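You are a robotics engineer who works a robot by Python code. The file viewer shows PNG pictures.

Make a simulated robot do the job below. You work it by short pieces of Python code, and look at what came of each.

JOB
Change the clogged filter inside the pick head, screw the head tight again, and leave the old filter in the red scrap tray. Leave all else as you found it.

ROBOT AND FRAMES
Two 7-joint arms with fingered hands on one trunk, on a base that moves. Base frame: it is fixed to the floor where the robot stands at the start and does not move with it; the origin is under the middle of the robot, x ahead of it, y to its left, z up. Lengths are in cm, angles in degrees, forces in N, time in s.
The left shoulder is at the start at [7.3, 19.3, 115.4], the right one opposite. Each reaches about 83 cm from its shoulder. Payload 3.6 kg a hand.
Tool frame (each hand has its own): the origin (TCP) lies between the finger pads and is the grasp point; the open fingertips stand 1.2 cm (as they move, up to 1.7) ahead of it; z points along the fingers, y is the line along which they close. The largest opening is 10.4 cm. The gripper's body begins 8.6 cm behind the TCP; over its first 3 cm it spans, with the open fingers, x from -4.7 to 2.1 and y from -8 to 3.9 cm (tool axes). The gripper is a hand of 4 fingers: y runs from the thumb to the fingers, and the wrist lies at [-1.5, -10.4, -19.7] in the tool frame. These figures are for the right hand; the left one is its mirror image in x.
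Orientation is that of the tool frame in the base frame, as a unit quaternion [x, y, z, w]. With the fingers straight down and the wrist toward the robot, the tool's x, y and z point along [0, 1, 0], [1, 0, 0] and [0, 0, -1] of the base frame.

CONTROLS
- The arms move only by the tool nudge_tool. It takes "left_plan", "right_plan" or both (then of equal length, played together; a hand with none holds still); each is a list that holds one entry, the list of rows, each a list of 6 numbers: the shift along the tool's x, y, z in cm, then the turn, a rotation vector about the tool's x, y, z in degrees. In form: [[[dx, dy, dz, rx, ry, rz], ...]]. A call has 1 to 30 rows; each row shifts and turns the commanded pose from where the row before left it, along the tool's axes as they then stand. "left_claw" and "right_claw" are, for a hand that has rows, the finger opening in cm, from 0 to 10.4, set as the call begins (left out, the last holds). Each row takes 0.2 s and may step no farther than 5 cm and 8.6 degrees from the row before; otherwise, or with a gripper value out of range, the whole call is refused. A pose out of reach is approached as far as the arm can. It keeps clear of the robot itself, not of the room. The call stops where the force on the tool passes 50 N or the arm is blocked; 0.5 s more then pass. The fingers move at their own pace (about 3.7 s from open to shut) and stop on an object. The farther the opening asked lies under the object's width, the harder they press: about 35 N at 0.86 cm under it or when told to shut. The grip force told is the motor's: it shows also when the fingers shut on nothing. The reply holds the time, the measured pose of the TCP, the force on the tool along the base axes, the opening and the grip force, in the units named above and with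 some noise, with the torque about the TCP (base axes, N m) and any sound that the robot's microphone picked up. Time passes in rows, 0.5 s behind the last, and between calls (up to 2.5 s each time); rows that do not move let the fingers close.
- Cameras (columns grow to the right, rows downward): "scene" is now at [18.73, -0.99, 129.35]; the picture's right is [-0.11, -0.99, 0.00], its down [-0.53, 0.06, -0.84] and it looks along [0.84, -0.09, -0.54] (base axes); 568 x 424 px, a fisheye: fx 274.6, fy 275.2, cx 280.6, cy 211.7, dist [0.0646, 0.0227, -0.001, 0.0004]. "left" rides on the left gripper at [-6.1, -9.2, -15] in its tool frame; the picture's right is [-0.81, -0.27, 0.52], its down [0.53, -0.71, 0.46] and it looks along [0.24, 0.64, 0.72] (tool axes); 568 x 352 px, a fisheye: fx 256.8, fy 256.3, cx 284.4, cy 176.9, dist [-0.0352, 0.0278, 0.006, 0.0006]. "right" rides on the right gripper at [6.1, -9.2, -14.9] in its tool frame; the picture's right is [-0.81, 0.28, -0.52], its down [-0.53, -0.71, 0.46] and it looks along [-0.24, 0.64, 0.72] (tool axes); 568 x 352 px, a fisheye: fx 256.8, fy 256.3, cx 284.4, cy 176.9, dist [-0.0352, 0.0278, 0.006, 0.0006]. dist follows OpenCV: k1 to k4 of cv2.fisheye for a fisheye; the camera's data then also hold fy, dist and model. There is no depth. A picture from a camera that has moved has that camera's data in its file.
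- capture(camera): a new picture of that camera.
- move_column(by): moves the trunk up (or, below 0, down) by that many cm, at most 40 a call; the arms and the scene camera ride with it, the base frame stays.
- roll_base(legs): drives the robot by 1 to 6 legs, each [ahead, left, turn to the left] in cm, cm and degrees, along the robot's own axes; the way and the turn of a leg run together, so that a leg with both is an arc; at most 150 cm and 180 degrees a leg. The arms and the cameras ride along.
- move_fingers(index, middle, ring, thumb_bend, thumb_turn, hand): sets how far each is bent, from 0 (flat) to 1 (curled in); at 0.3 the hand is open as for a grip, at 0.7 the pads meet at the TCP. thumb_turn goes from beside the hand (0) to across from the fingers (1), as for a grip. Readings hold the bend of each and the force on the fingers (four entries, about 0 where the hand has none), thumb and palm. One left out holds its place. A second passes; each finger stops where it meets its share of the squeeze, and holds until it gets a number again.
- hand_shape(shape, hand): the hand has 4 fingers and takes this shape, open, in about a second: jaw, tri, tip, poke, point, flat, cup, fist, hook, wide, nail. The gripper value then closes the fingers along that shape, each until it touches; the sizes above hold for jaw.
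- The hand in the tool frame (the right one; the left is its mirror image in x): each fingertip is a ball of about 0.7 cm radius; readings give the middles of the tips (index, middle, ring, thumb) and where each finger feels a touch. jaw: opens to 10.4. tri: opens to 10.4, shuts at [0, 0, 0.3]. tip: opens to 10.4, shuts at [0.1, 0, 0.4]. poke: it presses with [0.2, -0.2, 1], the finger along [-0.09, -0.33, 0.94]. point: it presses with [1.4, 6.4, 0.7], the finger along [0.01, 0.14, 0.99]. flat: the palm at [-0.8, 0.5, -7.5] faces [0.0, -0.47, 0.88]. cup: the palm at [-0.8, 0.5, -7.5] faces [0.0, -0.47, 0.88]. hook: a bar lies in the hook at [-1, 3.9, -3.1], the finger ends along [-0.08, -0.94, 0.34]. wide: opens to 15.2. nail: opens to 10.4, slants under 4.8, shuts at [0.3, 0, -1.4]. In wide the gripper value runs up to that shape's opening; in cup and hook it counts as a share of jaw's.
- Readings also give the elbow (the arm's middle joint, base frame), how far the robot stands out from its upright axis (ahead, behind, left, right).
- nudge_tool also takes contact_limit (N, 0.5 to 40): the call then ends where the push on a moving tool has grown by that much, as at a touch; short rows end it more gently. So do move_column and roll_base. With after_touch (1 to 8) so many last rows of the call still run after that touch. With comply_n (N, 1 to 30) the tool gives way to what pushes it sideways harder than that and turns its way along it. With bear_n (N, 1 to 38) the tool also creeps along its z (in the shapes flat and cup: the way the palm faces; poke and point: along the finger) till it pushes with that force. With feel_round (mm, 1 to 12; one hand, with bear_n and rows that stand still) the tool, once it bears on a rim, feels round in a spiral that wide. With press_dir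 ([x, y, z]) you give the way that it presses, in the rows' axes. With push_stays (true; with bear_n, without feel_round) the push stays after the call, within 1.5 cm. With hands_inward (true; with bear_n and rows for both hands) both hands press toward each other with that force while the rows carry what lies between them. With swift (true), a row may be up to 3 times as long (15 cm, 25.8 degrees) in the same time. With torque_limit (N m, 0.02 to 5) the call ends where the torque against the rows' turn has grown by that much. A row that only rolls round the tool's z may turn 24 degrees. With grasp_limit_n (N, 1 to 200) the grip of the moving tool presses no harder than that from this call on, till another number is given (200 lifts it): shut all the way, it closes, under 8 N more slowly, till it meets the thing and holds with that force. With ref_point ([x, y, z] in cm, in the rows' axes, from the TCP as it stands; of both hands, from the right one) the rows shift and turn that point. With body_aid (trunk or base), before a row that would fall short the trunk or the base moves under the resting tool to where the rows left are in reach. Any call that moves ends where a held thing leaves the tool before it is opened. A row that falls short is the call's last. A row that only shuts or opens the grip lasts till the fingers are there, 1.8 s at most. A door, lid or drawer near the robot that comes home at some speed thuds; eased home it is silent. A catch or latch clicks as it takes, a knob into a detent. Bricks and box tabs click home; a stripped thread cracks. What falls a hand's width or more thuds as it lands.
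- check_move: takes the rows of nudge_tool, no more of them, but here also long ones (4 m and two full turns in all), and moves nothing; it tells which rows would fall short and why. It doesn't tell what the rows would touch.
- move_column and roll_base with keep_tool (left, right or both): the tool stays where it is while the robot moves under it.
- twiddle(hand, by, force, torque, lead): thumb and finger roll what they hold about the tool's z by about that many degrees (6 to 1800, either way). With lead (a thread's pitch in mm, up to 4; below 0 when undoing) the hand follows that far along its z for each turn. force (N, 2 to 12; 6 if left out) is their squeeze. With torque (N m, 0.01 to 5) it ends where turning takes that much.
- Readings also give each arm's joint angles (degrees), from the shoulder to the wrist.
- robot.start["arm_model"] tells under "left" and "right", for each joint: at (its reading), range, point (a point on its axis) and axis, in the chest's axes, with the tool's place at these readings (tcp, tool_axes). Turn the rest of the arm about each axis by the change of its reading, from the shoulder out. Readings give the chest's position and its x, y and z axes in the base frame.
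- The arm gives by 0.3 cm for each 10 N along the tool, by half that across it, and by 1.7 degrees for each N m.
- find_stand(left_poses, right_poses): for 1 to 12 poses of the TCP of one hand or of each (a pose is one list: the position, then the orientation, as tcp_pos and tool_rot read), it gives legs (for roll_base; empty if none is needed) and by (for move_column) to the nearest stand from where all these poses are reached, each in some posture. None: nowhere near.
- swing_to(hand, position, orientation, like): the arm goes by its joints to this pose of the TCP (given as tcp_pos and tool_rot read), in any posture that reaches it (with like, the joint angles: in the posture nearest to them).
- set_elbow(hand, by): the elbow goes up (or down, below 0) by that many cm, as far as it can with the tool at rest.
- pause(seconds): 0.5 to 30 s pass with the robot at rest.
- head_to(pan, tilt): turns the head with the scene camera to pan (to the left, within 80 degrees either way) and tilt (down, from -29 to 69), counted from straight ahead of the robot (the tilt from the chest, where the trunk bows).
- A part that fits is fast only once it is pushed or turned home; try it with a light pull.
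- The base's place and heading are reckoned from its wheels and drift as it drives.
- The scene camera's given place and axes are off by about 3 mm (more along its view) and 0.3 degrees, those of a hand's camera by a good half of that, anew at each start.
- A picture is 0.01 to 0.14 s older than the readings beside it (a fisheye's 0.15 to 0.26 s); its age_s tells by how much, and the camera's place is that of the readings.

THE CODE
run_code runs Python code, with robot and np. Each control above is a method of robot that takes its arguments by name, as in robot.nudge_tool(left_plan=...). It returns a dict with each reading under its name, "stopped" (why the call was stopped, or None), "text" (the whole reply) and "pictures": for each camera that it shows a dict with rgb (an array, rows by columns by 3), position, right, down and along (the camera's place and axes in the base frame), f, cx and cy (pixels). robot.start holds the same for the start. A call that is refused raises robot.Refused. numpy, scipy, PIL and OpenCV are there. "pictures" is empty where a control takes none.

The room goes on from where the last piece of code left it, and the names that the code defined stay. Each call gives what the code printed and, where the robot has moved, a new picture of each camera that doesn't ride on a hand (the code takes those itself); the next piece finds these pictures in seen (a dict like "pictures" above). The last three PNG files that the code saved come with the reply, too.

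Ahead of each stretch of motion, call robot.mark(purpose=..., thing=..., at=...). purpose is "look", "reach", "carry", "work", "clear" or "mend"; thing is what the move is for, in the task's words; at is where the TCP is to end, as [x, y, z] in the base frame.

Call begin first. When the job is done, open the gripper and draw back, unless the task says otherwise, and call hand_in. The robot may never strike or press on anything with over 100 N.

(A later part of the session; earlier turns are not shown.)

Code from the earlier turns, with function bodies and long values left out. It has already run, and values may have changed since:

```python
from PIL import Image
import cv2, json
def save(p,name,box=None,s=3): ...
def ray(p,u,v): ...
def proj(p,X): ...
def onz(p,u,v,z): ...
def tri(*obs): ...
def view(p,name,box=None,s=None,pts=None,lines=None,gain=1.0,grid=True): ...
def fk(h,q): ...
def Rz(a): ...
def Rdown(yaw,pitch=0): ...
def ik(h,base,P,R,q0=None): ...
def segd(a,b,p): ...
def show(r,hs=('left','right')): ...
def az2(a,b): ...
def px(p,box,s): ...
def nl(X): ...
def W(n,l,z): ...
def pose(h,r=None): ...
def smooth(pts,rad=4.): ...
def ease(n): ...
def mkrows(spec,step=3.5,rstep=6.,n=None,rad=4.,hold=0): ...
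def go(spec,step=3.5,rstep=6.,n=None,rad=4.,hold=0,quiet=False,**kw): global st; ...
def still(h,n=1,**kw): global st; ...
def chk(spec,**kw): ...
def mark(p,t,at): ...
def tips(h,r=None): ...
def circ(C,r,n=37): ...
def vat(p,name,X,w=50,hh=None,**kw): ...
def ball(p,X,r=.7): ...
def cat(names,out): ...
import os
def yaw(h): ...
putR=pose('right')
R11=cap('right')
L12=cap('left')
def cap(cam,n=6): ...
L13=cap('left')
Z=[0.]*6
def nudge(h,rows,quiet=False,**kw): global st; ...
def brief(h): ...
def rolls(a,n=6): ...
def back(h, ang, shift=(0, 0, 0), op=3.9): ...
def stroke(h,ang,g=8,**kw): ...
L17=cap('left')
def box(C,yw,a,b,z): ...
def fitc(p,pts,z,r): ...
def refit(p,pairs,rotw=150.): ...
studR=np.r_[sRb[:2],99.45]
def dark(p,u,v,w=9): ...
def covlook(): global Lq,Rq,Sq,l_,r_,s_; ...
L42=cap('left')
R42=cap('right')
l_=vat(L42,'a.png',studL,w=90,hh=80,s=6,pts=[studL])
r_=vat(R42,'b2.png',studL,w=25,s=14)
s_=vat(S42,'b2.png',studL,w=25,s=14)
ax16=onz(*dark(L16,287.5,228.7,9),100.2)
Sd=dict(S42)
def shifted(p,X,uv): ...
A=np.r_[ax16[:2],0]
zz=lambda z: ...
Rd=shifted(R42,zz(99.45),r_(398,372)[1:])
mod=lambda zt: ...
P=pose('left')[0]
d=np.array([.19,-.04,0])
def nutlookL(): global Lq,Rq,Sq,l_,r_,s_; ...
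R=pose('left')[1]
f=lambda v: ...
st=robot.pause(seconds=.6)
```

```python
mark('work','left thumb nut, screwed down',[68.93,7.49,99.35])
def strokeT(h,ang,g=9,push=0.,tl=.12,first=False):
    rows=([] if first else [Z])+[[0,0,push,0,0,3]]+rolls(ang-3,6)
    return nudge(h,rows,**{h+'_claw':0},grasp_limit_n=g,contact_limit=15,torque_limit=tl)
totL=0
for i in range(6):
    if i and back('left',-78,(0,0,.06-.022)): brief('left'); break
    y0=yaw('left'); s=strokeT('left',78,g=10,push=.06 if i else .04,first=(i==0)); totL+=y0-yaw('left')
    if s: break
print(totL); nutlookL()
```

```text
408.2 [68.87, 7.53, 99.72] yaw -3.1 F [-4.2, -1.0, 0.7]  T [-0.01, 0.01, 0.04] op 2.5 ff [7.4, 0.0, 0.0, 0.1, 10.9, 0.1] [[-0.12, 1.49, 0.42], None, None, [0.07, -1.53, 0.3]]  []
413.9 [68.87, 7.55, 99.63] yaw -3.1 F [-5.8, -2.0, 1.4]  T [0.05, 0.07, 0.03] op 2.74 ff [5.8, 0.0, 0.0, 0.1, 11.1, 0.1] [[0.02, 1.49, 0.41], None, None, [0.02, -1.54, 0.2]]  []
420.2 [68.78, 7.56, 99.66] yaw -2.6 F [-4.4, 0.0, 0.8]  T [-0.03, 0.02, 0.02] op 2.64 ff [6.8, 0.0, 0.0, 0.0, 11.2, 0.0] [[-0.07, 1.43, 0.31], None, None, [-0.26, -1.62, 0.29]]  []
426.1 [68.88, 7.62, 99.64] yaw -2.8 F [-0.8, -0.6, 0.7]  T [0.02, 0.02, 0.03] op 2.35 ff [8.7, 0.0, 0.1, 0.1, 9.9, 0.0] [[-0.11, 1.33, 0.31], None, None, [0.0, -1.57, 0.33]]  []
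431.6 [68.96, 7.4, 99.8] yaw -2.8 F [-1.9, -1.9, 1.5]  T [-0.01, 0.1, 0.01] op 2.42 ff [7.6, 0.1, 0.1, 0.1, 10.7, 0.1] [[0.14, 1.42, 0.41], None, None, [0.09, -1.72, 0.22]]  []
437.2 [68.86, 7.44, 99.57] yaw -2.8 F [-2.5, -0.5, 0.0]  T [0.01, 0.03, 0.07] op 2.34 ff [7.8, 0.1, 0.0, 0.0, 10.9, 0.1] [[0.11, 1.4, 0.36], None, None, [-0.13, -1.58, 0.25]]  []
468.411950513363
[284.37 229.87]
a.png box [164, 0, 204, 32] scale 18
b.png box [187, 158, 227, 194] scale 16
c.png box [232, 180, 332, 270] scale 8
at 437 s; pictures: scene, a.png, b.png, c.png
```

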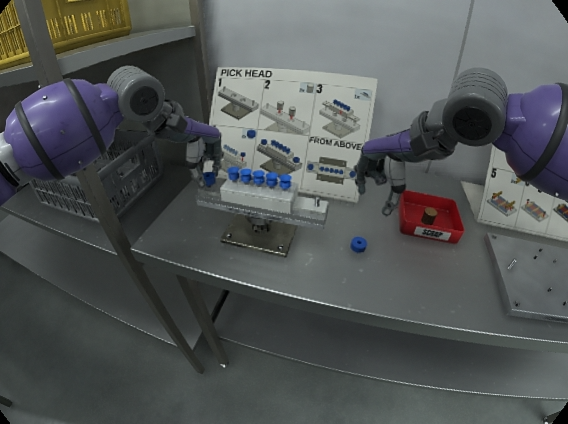

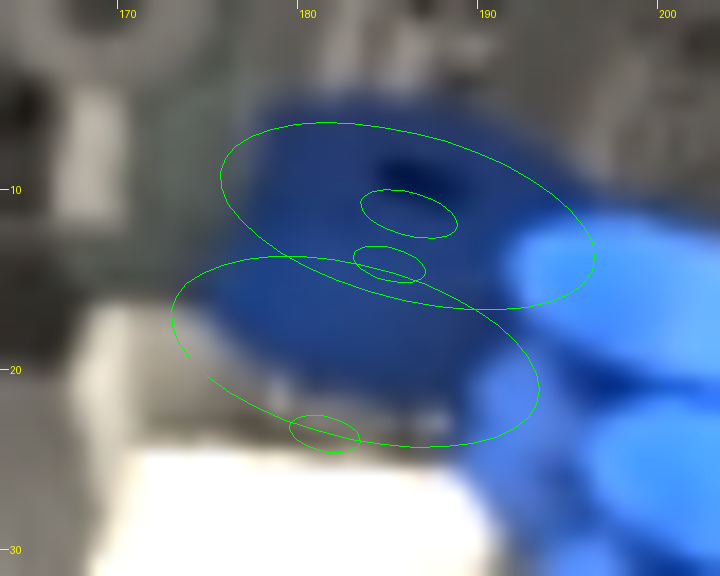

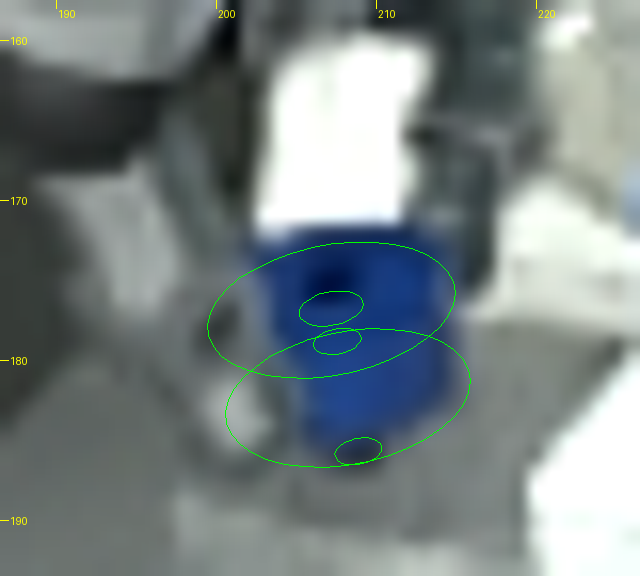

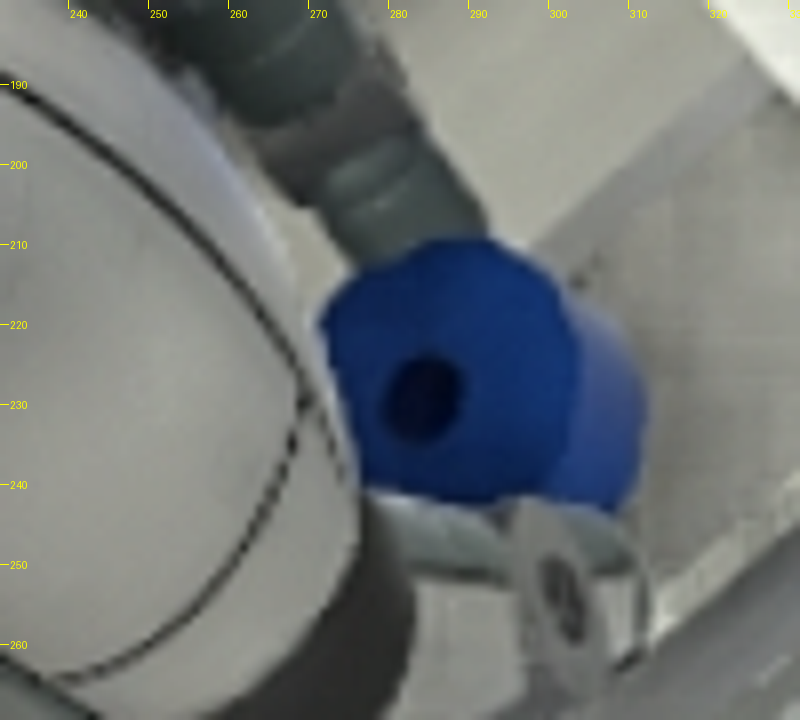

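```python
z0=st['left_tcp_pos'][2]
s=nudge('left',[[0,0,-.08,0,0,0]]*3+[Z]*4)
print(np.round(dark(cap('left'),286,228,10)[1:],2),np.round(dark(Rq,186.7,9.3,4)[1:],2),np.round(dark(cap('right'),186.7,9.3,4)[1:],2))
```

```text
438.8 [68.87, 7.45, 99.6] yaw -2.6 F [-3.0, -1.6, -3.4] [-2.33, -1.42, -3.55] T [-0.01, 0.02, 0.06] op 2.51 ff [7.8, 0.0, 0.0, 0.0, 9.5, 0.1] [[0.15, 1.45, 0.43], None, None, [-0.18, -1.6, 0.31]]  []
[284.88 229.98] [187.07   9.71] [187.01   9.69]
at 439 s; pictures: scene
```

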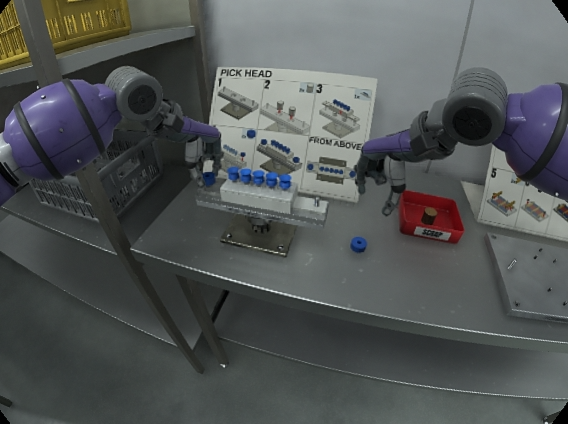

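```python
for i in range(16):
    if back('left',-78,(-.06,-.04,-.24+.03) if i==0 else (0,0,0)): brief('left'); break
    y0=yaw('left'); s=strokeT('left',78,g=10,push=.022); totL+=y0-yaw('left')
    Rq=cap('right',2); print('   ',round(totL),np.round(dark(Rq,186.7,9.7+(totL-468)/360*.62,4)[1:],2))
    if s or st['left_wrist_torque'][2]>.11: break
nutlookL()
```

```text
444.9 [68.92, 7.57, 99.67] yaw -2.6 F [-4.3, 1.2, 1.0]  T [0.01, 0.1, 0.05] op 2.56 ff [7.3, 0.0, 0.0, 0.1, 11.4, 0.0] [[0.0, 1.41, 0.45], None, None, [0.04, -1.5, 0.22]]  []
    546 [186.9    9.77]
451.3 [68.9, 7.31, 99.62] yaw -2.8 F [-2.9, -0.6, -0.8]  T [0.01, 0.0, 0.05] op 2.73 ff [6.2, 0.0, 0.0, 0.0, 9.4, 0.0] [[0.11, 1.42, 0.28], None, None, [0.06, -1.55, 0.29]]  []
    625 [187.03  10.01]
456.8 [68.98, 7.54, 99.6] yaw -2.6 F [-2.4, 0.4, 0.9]  T [-0.01, 0.02, 0.06] op 2.54 ff [7.4, 0.0, 0.0, 0.0, 10.4, 0.0] [[0.02, 1.38, 0.44], None, None, [-0.15, -1.48, 0.27]]  []
    703 [186.78   9.74]
462.4 [68.84, 7.48, 99.55] yaw -2.4 F [-5.2, 0.8, -0.3]  T [0.02, 0.09, 0.03] op 2.69 ff [6.0, 0.0, 0.0, 0.0, 11.1, 0.0] [[-0.08, 1.53, 0.22], None, None, [-0.02, -1.48, 0.29]]  []
    781 [186.86  10.54]
468.8 [68.9, 7.47, 99.66] yaw -2.6 F [-1.6, -2.2, 0.7]  T [0.01, 0.01, -0.02] op 2.48 ff [7.6, 0.0, 0.0, 0.0, 10.3, 0.0] [[0.16, 1.54, 0.41], None, None, [0.11, -1.61, 0.27]]  []
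    859 [186.56  10.06]
474.7 [68.94, 7.58, 99.49] yaw -2.4 F [-1.1, 0.2, -0.6]  T [-0.02, -0.01, 0.03] op 2.29 ff [8.7, 0.0, 0.1, 0.0, 10.7, 0.0] [[0.03, 1.41, 0.42], None, None, [-0.21, -1.61, 0.34]]  []
    937 [186.44  10.28]
480.6 [68.81, 7.49, 99.39] yaw -2.4 F [-1.5, 1.8, 0.0]  T [0.02, 0.04, -0.03] op 2.52 ff [8.9, 0.0, 0.1, 0.1, 10.3, 0.0] [[-0.06, 1.36, 0.47], None, None, [0.11, -1.59, 0.24]]  []
    1015 [186.26  10.11]
486.1 [68.85, 7.48, 99.29] yaw -2.8 F [-4.2, -0.8, -0.6]  T [-0.02, 0.08, 0.02] op 2.71 ff [5.5, 0.1, 0.0, 0.0, 10.1, 0.0] [[0.14, 1.35, 0.32], None, None, [0.05, -1.61, 0.34]]  []
    1093 [186.73  10.57]
492.4 [68.82, 7.63, 99.47] yaw -2.5 F [-3.6, -1.0, -0.2]  T [-0.01, 0.03, 0.05] op 2.69 ff [6.3, 0.1, 0.0, 0.1, 9.6, 0.0] [[-0.01, 1.4, 0.35], None, None, [-0.1, -1.46, 0.3]]  []
    1171 [186.36  11.  ]
498.0 [68.78, 7.63, 99.41] yaw -2.6 F [-4.9, 1.1, -0.4]  T [0.05, 0.07, 0.01] op 2.61 ff [6.1, 0.0, 0.0, 0.0, 10.7, 0.1] [[0.03, 1.45, 0.45], None, None, [0.05, -1.51, 0.31]]  []
    1250 [186.3   11.19]
504.3 [68.68, 7.36, 99.33] yaw -2.4 F [-2.1, -0.6, 0.7]  T [-0.02, 0.02, 0.03] op 2.71 ff [6.9, 0.0, 0.0, 0.0, 9.5, 0.0] [[0.13, 1.44, 0.41], None, None, [0.1, -1.5, 0.27]]  []
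    1327 [186.36  11.54]
509.8 [68.91, 7.65, 99.49] yaw -2.6 F [-4.2, 0.9, -0.2]  T [-0.03, 0.03, 0.03] op 2.66 ff [6.5, 0.0, 0.1, 0.1, 11.2, 0.0] [[-0.02, 1.43, 0.45], None, None, [-0.16, -1.6, 0.33]]  []
    1406 [186.43  11.92]
516.1 [68.95, 7.53, 99.43] yaw -2.3 F [-3.9, 0.0, -0.3]  T [-0.01, 0.05, 0.04] op 2.48 ff [7.0, 0.0, 0.0, 0.0, 11.8, 0.1] [[-0.11, 1.41, 0.42], None, None, [0.1, -1.61, 0.28]]  []
    1484 [186.58  11.06]
522.9 [68.84, 7.4, 99.3] yaw -2.3 F [-1.6, -1.8, 0.4]  T [0.01, 0.02, 0.14] op 2.44 ff [7.1, 0.0, 0.0, 0.0, 11.7, 0.0] [[0.0, 1.36, 0.43], None, None, [-0.14, -1.62, 0.23]] stopped in row 8 (left hand): the torque grew by the amount asked; the commanded pose is now the measured one []
    1562 [185.99  11.33]
[283.87 230.11]
a.png box [164, 0, 204, 32] scale 18
b.png box [186, 158, 226, 194] scale 16
c.png box [232, 179, 332, 269] scale 8
at 523 s; pictures: scene, a.png, b.png, c.png
```

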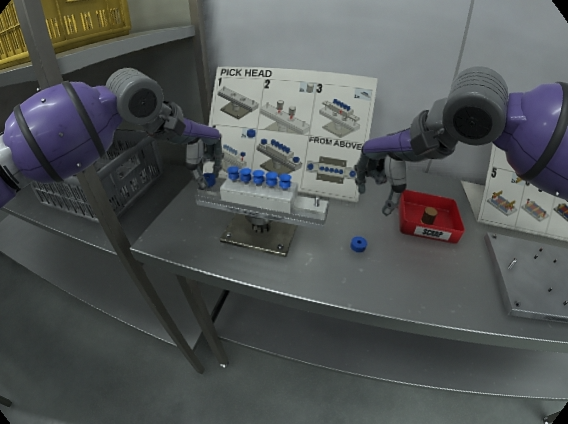

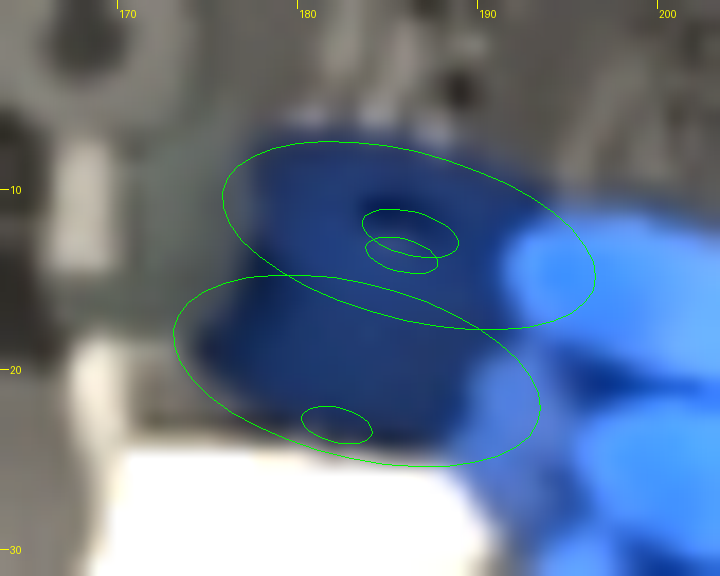

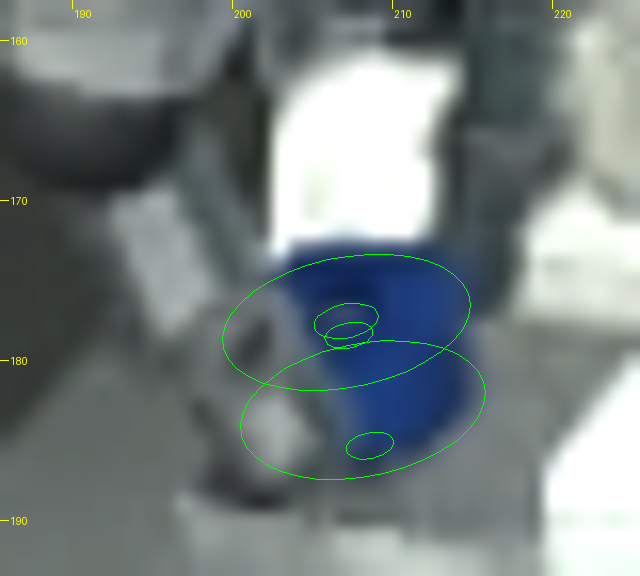

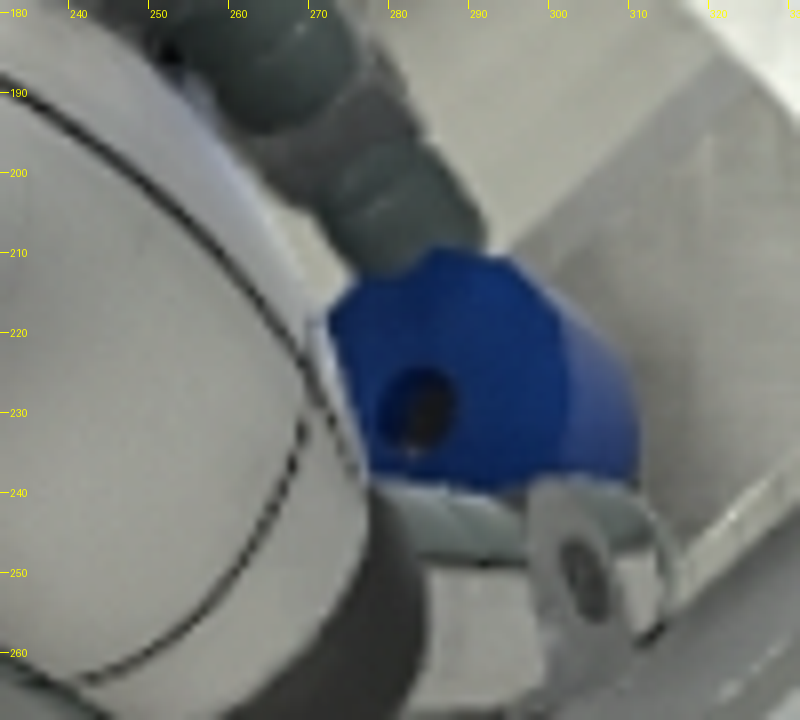

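```python
back('left',-60,(0.03,.08,0.03)); brief('left')
La=cap('left')
y0=yaw('left')
s=nudge('left',[Z]+[[0,0,0,0,0,3]]*18,left_claw=0,grasp_limit_n=14,torque_limit=.22,contact_limit=15); print('turned',y0-yaw('left'))
show(st,())
for i in range(2): st=robot.pause(seconds=.5); brief('left')
nutlookL()
```

```text
525.6 [68.95, 7.42, 99.19] yaw 57.7 F [-0.7, -0.5, 0.0]  T [0.0, -0.02, 0.0] op 4.02 ff [0.0, 0.0, 0.0, 0.0, 0.1, 0.0]   []
530.6 [68.99, 7.4, 99.15] yaw 30.3 F [-0.8, -2.4, 1.1]  T [0.02, -0.03, 0.21] op 2.66 ff [11.9, 0.0, 0.0, 0.0, 13.4, 0.0] [[-0.06, 1.47, 0.37], None, None, [-0.16, -1.53, 0.29]] stopped in row 11 (left hand): the torque grew by the amount asked; the commanded pose is now the measured one []
turned 27.44489341928303
t 530.6 stopped stopped in row 11 (left hand): the torque grew by the amount asked; the commanded pose is now the measured one base [20.0, -34.85, 25.4] chest [24.82, -32.69, 116.57]
  >> left_touch: [[-0.06, 1.47, 0.37], -, -, [-0.16, -1.53, 0.29]]
  >> left joints allow a turn about the tool's z of: [110.0, -110.0]
  >> stopped in row 11 (left hand): the torque grew by the amount asked; the commanded pose is now the measured one
531.1 [68.99, 7.4, 99.15] yaw 30.3 F [-0.9, -2.1, 0.1] [-0.82, -1.25, -0.09] T [0.01, 0.02, 0.18] op 2.66 ff [11.9, 0.1, 0.0, 0.0, 13.3, 0.1] [[-0.13, 1.43, 0.38], None, None, [-0.25, -1.53, 0.31]]  []
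531.6 [68.98, 7.39, 99.15] yaw 30.3 F [-0.1, -1.0, 0.1] [-0.9, -0.95, -0.36] T [-0.02, 0.0, 0.19] op 2.66 ff [12.0, 0.0, 0.1, 0.0, 13.2, 0.0] [[-0.04, 1.56, 0.42], None, None, [-0.16, -1.5, 0.31]]  []
[283.19 229.15]
a.png box [164, 0, 204, 32] scale 18
b.png box [186, 158, 226, 194] scale 16
c.png box [229, 179, 329, 269] scale 8
at 532 s; pictures: scene, a.png, b.png, c.png
```

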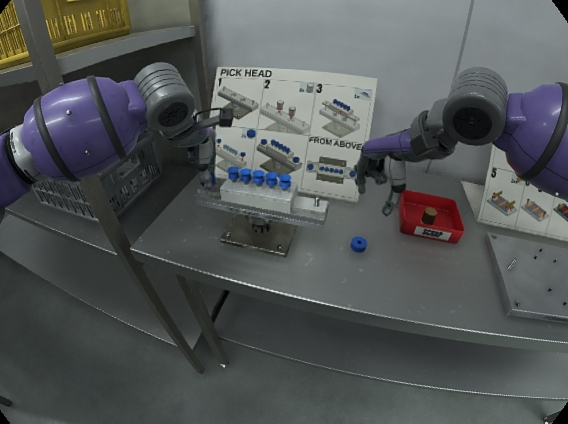

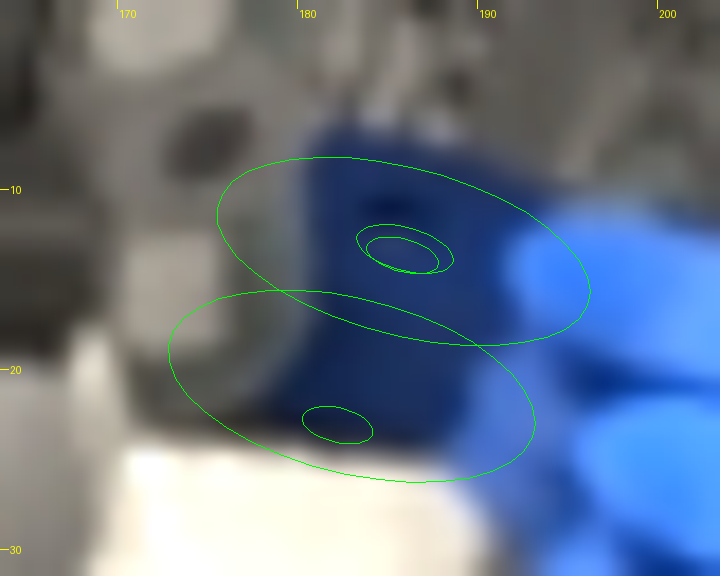

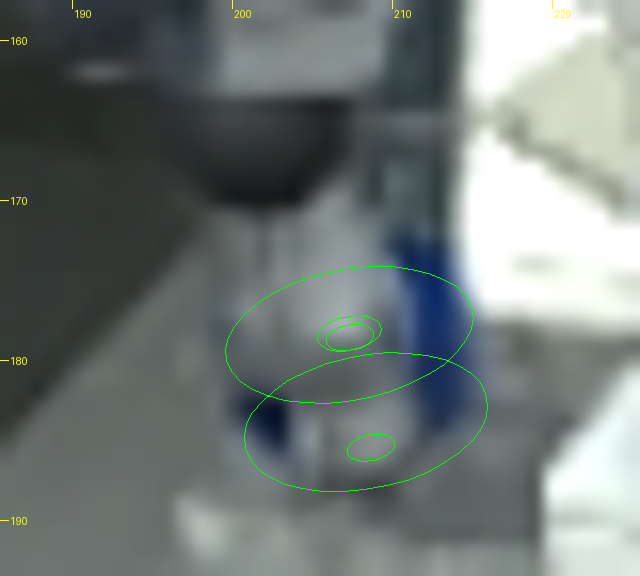

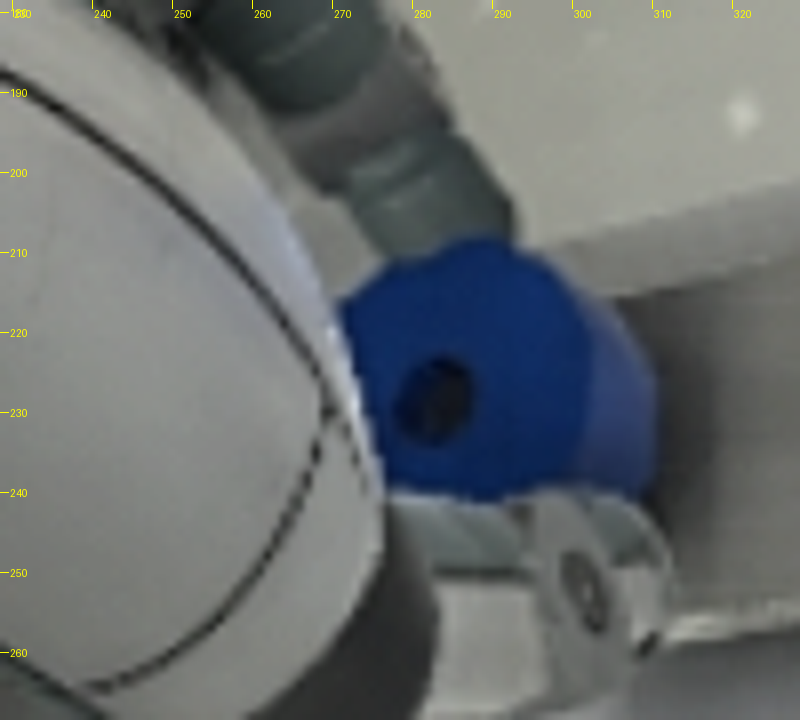

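```python
def tq(h,n=2):
    global st
    v=[st[h+'_wrist_torque'][2]]
    for i in range(n): st=robot.pause(seconds=.5); v.append(st[h+'_wrist_torque'][2])
    return np.round(v,2)
y0=yaw('left')
s=nudge('left',[Z]+[[0,0,0,0,0,2]]*7,left_claw=0,grasp_limit_n=24,torque_limit=.14,contact_limit=15); print('turned',y0-yaw('left')); show(st,()); print(tq('left'))
Lb=Lq; nutlookL()
vat(La,'b1.png',zz(99.7),w=32,s=8,gain=2.2);vat(Lb,'b2.png',zz(99.7),w=32,s=8,gain=2.2);vat(Lq,'b3.png',zz(99.7),w=32,s=8,gain=2.2);cat(['b1.png','b2.png','b3.png'],'d.png')
for n in ('b1','b2','b3','a','b','c'): os.remove(n+'.png')
```

```text
534.7 [68.94, 7.39, 99.16] yaw 16.4 F [-1.7, -4.5, -0.3]  T [-0.01, 0.0, 0.29] op 2.39 ff [21.6, 0.0, 0.1, 0.1, 24.7, 0.0] [[0.01, 1.48, 0.33], None, None, [-0.23, -1.37, 0.32]]  []
turned 13.833586961436023
t 534.7 stopped None base [20.0, -34.85, 25.4] chest [24.81, -32.72, 116.57]
  >> left_touch: [[0.01, 1.48, 0.33], -, -, [-0.23, -1.37, 0.32]]
  >> left joints allow a turn about the tool's z of: [90.0, -120.0]
[0.29 0.29 0.32]
[283.53 229.14]
a.png box [164, 0, 204, 32] scale 18
b.png box [186, 158, 226, 194] scale 16
c.png box [231, 179, 331, 269] scale 8
b1.png box [250, 195, 314, 259] scale 8
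b2.png box [249, 193, 313, 257] scale 8
b3.png box [251, 194, 315, 258] scale 8
at 536 s; pictures: scene, d.png
```

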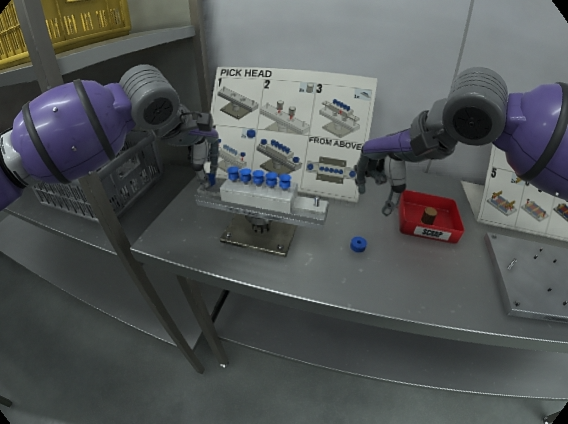

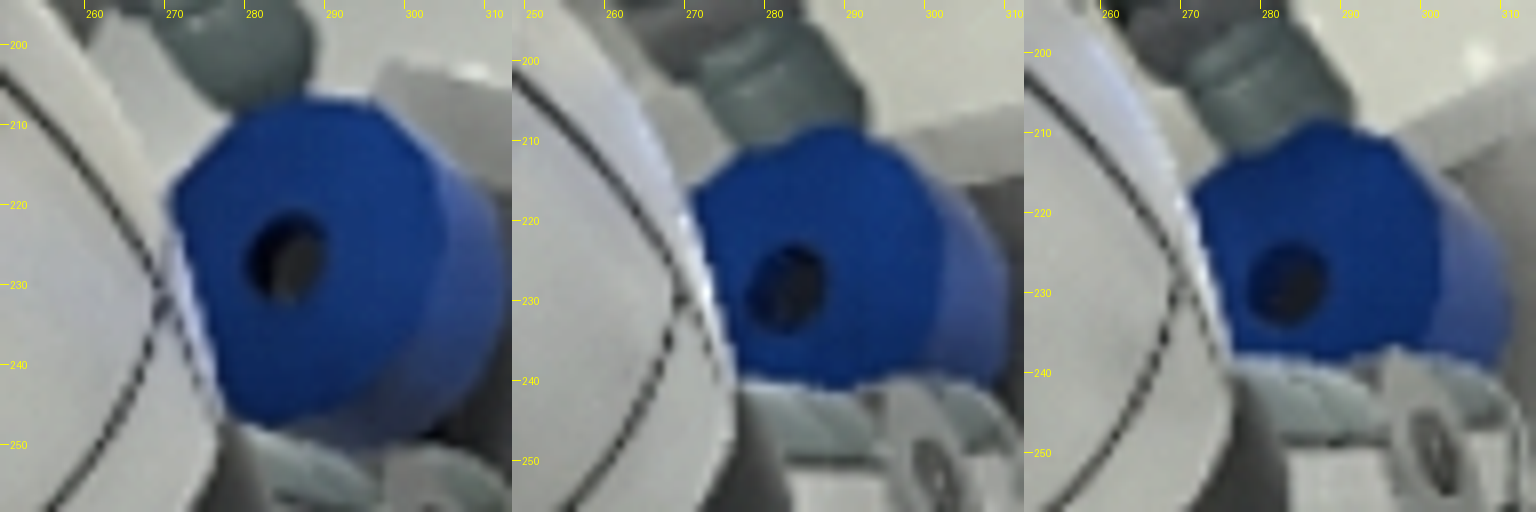

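```python
def rect(p,uv,z,half=2.1,n=380,gain=2.0):
    C=onz(p,*uv,z); g=np.linspace(half,-half,n); X,Y=np.meshgrid(g,g,indexing='ij')
    q=proj(p,np.c_[C[0]+X.ravel(),C[1]+Y.ravel(),np.full(n*n,z)]).reshape(n,n,2).astype(np.float32)
    return np.clip(cv2.remap(p['rgb'],q[...,0],q[...,1],cv2.INTER_CUBIC)*gain,0,255).astype(np.uint8)
def prof(p,uv,z,a0,a1):
    C=onz(p,*uv,z); im=p['rgb'].astype(np.float32); ch=im[...,0]; out=[]
    for a in np.arange(a0,a1,2.):
        r=np.linspace(1.2,1.95,76); q=proj(p,C+np.c_[r*np.cos(np.radians(a)),r*np.sin(np.radians(a)),0*r]).astype(np.float32)
        v=cv2.remap(ch,q[None,:,0],q[None,:,1],cv2.INTER_CUBIC)[0]; g=np.clip(np.gradient(v),0,None)**3; out.append((a,(g*r).sum()/g.sum()))
    return np.array(out)
ims=[]
for p,uv,z in ((L12,(305.6,241.2),99.65),(L13,(286,227.5),99.65),(La,(285.5,226.7),99.55),(Lb,(283.2,228.8),99.55),(Lq,(283.5,229),99.55)):
    ims.append(rect(p,uv,z,n=300))
Image.fromarray(np.hstack(ims)).save('a.png')
```

```text
at 536 s; pictures: a.png
```

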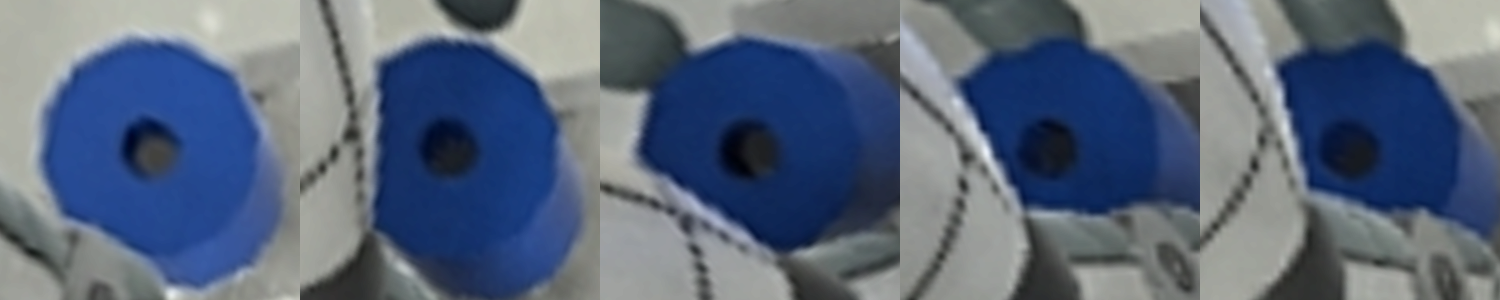

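```python
restL=W(55,-5,107)
mark('clear','left thumb nut',restL)
nudge('left',[Z],left_claw=5.0)
Lz=cap('left'); P=pose('left')[0]
go({'left':([P+[0,0,6],restL],Rdown(11))},step=2.6,rad=4,quiet=True); brief('left')
Rq=cap('right'); nRt=onz(*dark(R11,280.8,226.8,9),90.3); u,v=proj(Rq,nRt); o=dark(Rq,u,v,7); nRt2=onz(*o,90.3); print(nRt,nRt2,putR[0])
mark('reach','right thumb nut',putR[0])
go({'right':([putR[0]+[0,0,6],putR[0]+[0,0,2.6]],Rdown(55))},step=2.2,hold=2,right_claw=4.4,quiet=True); brief('right')
R50=cap('right');T=tips('right')
r_=vat(R50,'a.png',nRt,w=60,s=7,pts=[T[0],T[3],nRt],lines=[circ(nRt,1.55)])
```

```text
538.1 [68.92, 7.27, 99.22] yaw 17.0 F [-0.3, 0.1, 0.0] [-0.15, -0.59, -0.22] T [-0.02, -0.01, 0.0] op 4.92 ff [0.0, 0.0, 0.0, 0.0, 0.1, 0.1]   []
540.7 [54.98, 4.95, 106.95] yaw 9.8 F [1.0, 0.4, 1.0]  T [-0.04, 0.01, -0.04] op 4.95 ff [0.0, 0.0, 0.0, 0.0, 0.1, 0.0]   []
[ 75.03269103 -22.7680468   90.3       ] [ 75.2186298 -22.6028044  90.3      ] [ 75.26 -22.67  90.  ]
542.5 [75.15, -22.54, 92.68] yaw 55.3 F [-0.2, 0.3, 0.1] [-0.18, 0.38, -0.03] T [-0.01, 0.02, 0.01] op 4.49 ff [0.1, 0.0, 0.0, 0.0, 0.0, 0.0]   []
a.png box [203, 179, 323, 299] scale 7
at 543 s; pictures: scene, a.png
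```

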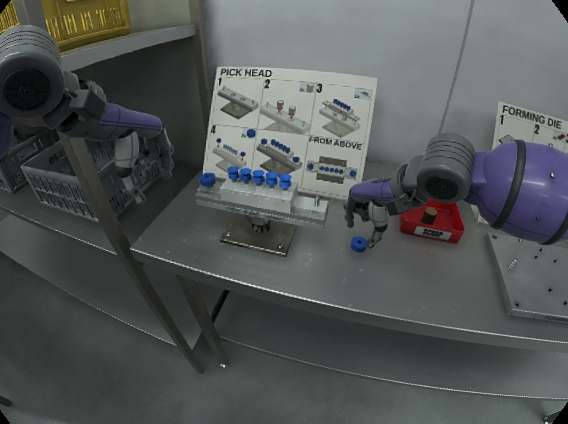

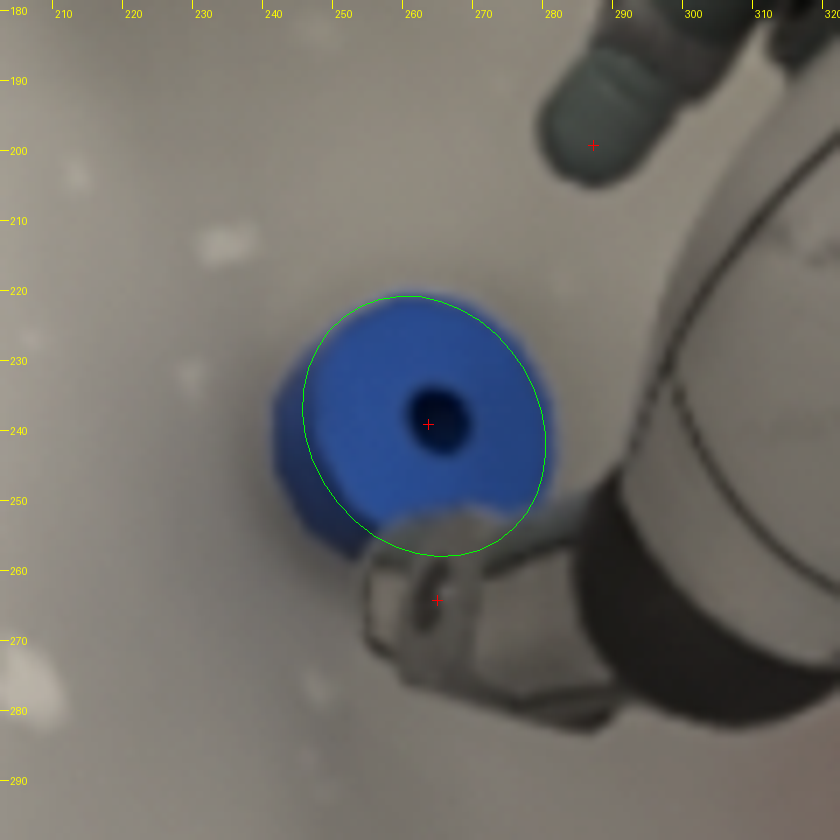

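```python
n3=onz(*dark(R50,265,238.6,8),90.3); tg=np.r_[n3[:2]+[.05,.02],90.03]; print(n3)
s=go({'right':([tg+[0,0,1.3],tg],Rdown(55))},n=6,contact_limit=4,hold=2,quiet=True); brief('right')
o=dark(cap('right'),281.5,226.5,10); print(o[1:])
L51=cap('left');S51=cap('scene')
if not s and np.hypot(o[1]-282,o[2]-226.5)<3.5:
    nudge('right',[Z,Z,Z],right_claw=0,grasp_limit_n=10)
    if st['right_opening']>1.8 and min(st['right_finger forces'][0],st['right_finger forces'][4])>4:
        tg=np.array([73.05,-13.75,101.9])
        mark('carry','right thumb nut, onto its stud',tg-[0,0,1.9])
        go({'right':([np.r_[pose('right')[0][:2],104.6],tg+[0,0,2.7],tg],Rdown(55))},step=2.6,rad=3.5,hold=3,quiet=True); brief('right')
L52=cap('left');R52=cap('right');S52=cap('scene'); st52=st; print(np.round(dark(R52,281.5,226.5,10)[1:],2))
r_=vat(R52,'a.png',studR+[0,0,1],w=55,hh=50,s=9,gain=1.5)
vat(L51,'b1.png',studR,w=25,s=14);l_=vat(L52,'b2.png',studR,w=25,s=14);cat(['b2.png','b1.png'],'b.png')
vat(S51,'b1.png',studR,w=25,s=14);s_=vat(S52,'b2.png',studR,w=25,s=14);cat(['b2.png','b1.png'],'c.png');os.remove('b1.png');os.remove('b2.png')
```

```text
[ 75.19107605 -22.73743244  90.3       ]
544.4 [75.15, -22.8, 89.93] yaw 54.7 F [0.5, 0.6, -0.1] [-0.05, -0.05, -0.51] T [0.01, -0.02, -0.01] op 4.49 ff [0.0, 0.1, 0.1, 0.1, 0.0, 0.1]   []
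(np.float64(279.90978560815114), np.float64(224.9125451071959))
546.5 [75.15, -22.8, 89.95] yaw 54.7 F [-0.7, 0.8, 1.4] [-0.2, -0.04, 0.11] T [-0.04, -0.02, -0.02] op 2.57 ff [9.3, 0.0, 0.1, 0.0, 9.2, 0.0] [[0.18, 1.63, 0.35], None, None, [0.0, -1.44, 0.32]]  []
549.9 [73.17, -13.89, 101.76] yaw 55.3 F [0.2, -0.6, -0.3] [0.49, -0.02, -0.3] T [0.02, 0.04, 0.05] op 2.58 ff [9.3, 0.0, 0.0, 0.0, 9.3, 0.0] [[0.06, 1.59, 0.41], None, None, [0.03, -1.43, 0.29]]  []
[280.32 223.17]
a.png box [212, 185, 322, 285] scale 9
b1.png box [396, 39, 446, 89] scale 14
b2.png box [396, 39, 446, 89] scale 14
b1.png box [289, 172, 339, 222] scale 14
b2.png box [289, 172, 339, 222] scale 14
at 550 s; pictures: scene, a.png, b.png, c.png
```

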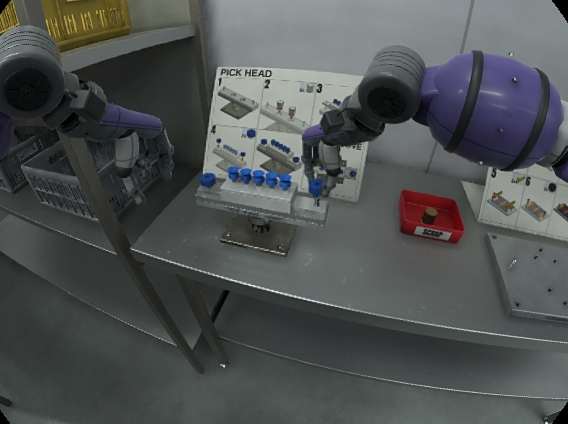

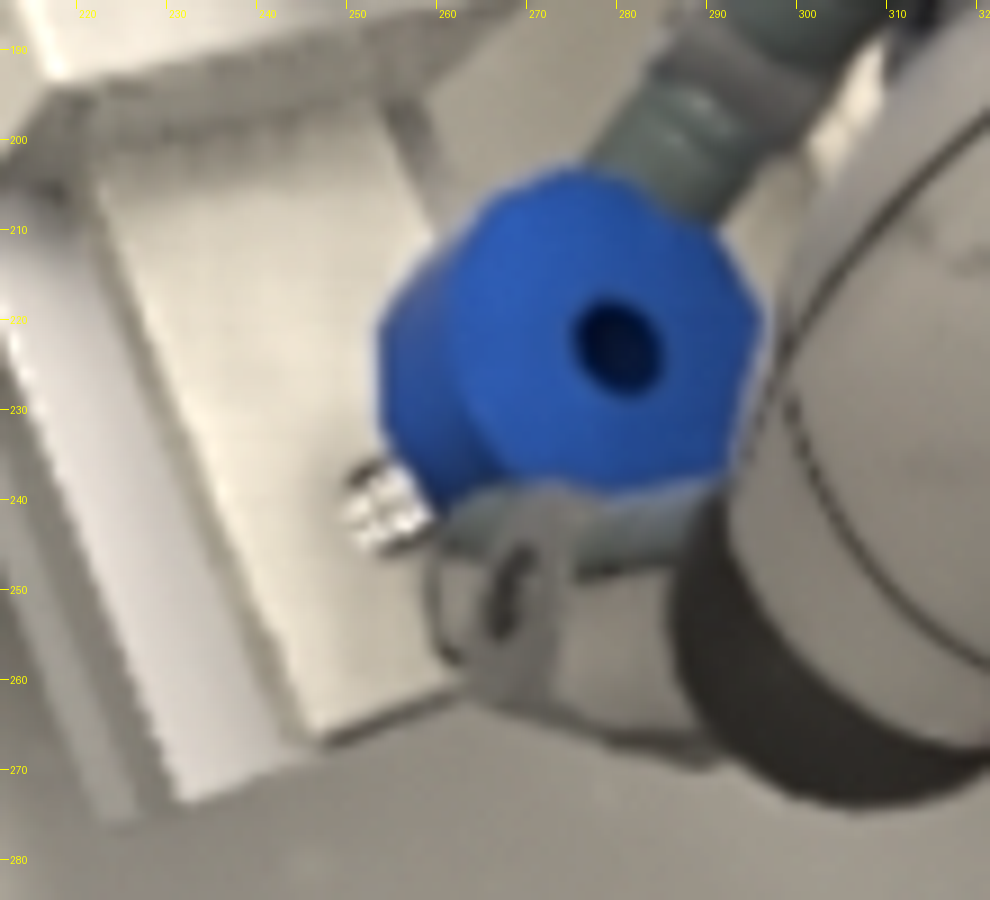

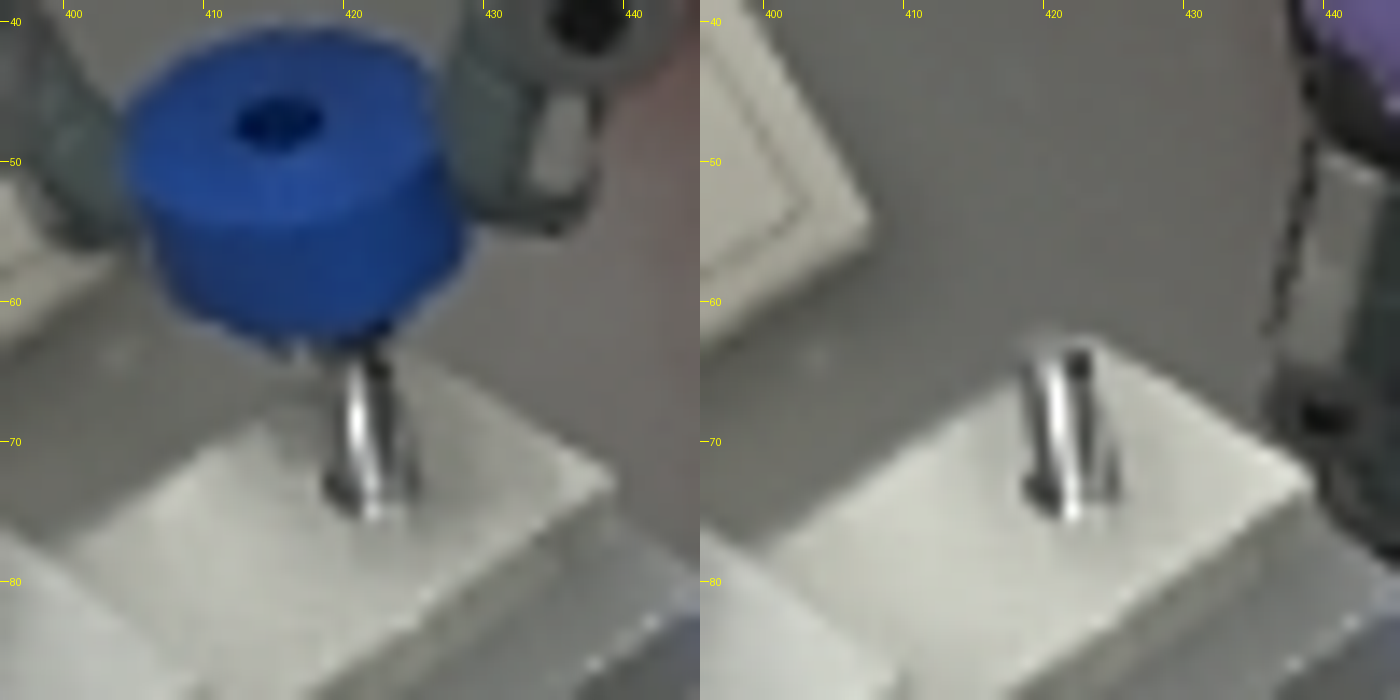

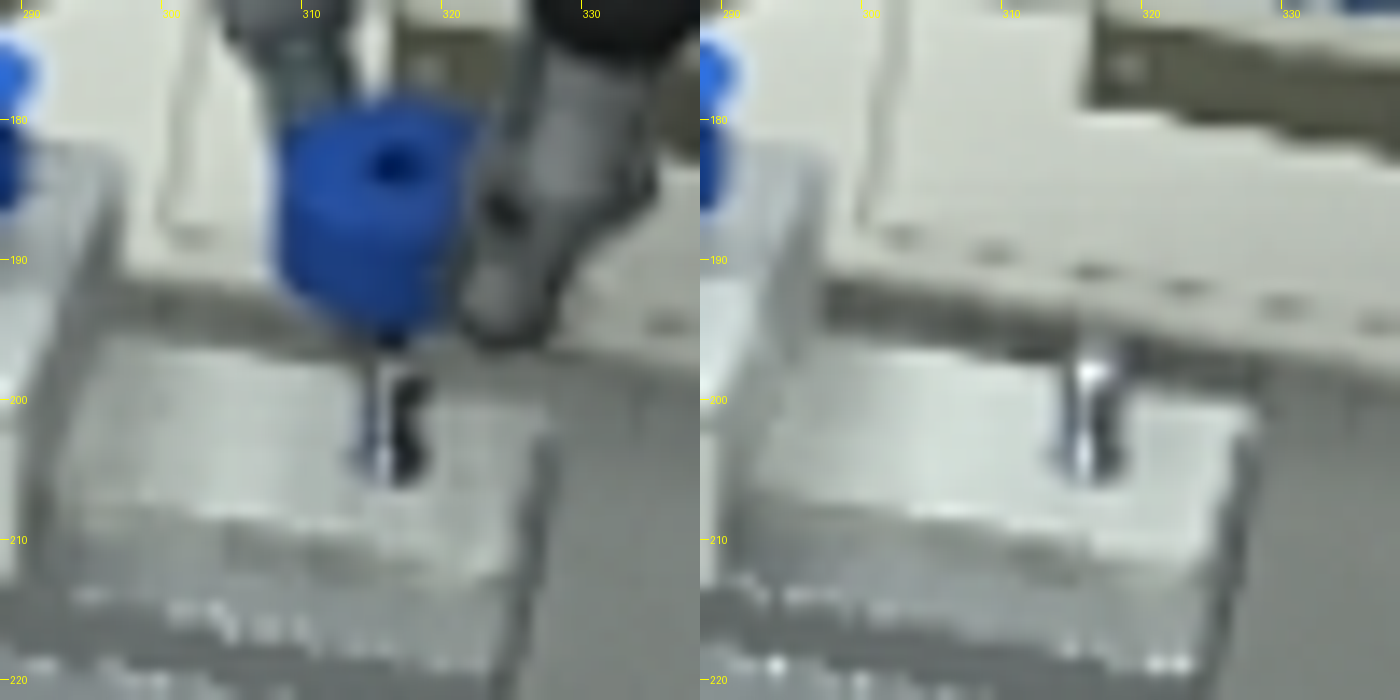

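```python
B=onz(*r_(388,510),97.8); B[2]=0; zr=lambda z:B+[0,0,z]
Le=shifted(L52,zr(99.45),l_(353,342)[1:]); Se=shifted(S52,zr(99.45),s_(395,350)[1:])
print(proj(Le,zr(97.8)),l_(378,490)[1:],proj(Se,zr(97.8)),s_(390,465)[1:])
oL=(Le,*l_(279,124)[1:]);oS=(Se,*s_(395,166)[1:]);oR=r_(619,347)
for o in ((oL,oS),(oL,oR),(oS,oR),(oL,oS,oR)):
    h=tri(*o); print(h,(h[0]-B).round(2))
print(B,(onz(*oR,102.13)-B).round(2))
```

```text
[422.7263997  72.1000689] (422.5, 73.5) [316.02489404 203.87605689] (316.35714285714283, 204.71428571428572)
(array([ 73.06, -13.6 , 102.16]), [0.0, 0.0]) [  0.     0.22 102.16]
(array([ 73.06, -13.6 , 102.16]), [0.0, 0.0]) [  0.     0.22 102.16]
(array([ 73.06, -13.6 , 102.16]), [0.0, 0.0]) [  0.     0.22 102.16]
(array([ 73.06, -13.6 , 102.16]), [0.0, 0.0, 0.0]) [  0.     0.22 102.16]
[ 73.05775072 -13.81674693   0.        ] [2.0000e-02 2.2000e-01 1.0213e+02]
at 550 s; pictures: none, as the robot has not moved
```

```python
P=pose('right')[0]; d=np.array([0,-.21,0])
go({'right':([P+d+[0,0,-.1],P+d+[0,0,-2.35]],None)},n=18,rad=.1,contact_limit=2.8,quiet=True); brief('right')
st=robot.pause(seconds=.8); brief('right')
modR=lambda zt:[circ(zr(zt),1.55),circ(zr(zt-1.3),1.55),circ(zr(zt),.4),circ(zr(97.8),.3)]
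def nutlookR():
    global Lq,Rq,Sq,l_,r_,s_
    Lq=cap('left');Rq=cap('right');Sq=cap('scene'); zt=st['right_tcp_pos'][2]+.4; print(np.round(dark(Rq,281,225,10)[1:],2))
    for q,dd in ((Lq,Le),(Sq,Se)): q['cx'],q['cy']=dd['cx'],dd['cy']
    l_=vat(Lq,'a.png',zr(99.7),w=22,hh=20,s=15,lines=modR(zt),gain=1.5)
    s_=vat(Sq,'b.png',zr(99.7),w=20,hh=18,s=16,lines=modR(zt),gain=1.5)
    r_=vat(Rq,'c.png',zr(100),w=50,hh=45,s=7,gain=1.5)
nutlookR()
```

```text
553.7 [73.27, -13.99, 99.85] yaw 55.3 F [1.8, 0.2, 0.7]  T [0.01, 0.01, 0.0] op 2.5 ff [9.5, 0.0, 0.0, 0.0, 8.5, 0.0] [[0.02, 1.66, 0.37], None, None, [0.06, -1.48, 0.32]] stopped in row 17 (right hand): the force on the tool changed by as much as was asked; the commanded pose now lies on the row's line, as far along as the tool got []
554.5 [73.25, -14.0, 99.86] yaw 55.3 F [2.1, 0.6, 0.7] [1.53, 0.87, 0.39] T [0.01, -0.02, 0.01] op 2.5 ff [10.1, 0.1, 0.1, 0.0, 7.9, 0.1] [[0.09, 1.65, 0.41], None, None, [0.11, -1.32, 0.3]]  []
[280.42 222.97]
a.png box [398, 41, 442, 81] scale 15
b.png box [296, 177, 336, 213] scale 16
c.png box [230, 177, 330, 267] scale 7
at 555 s; pictures: scene, a.png, b.png, c.png
```

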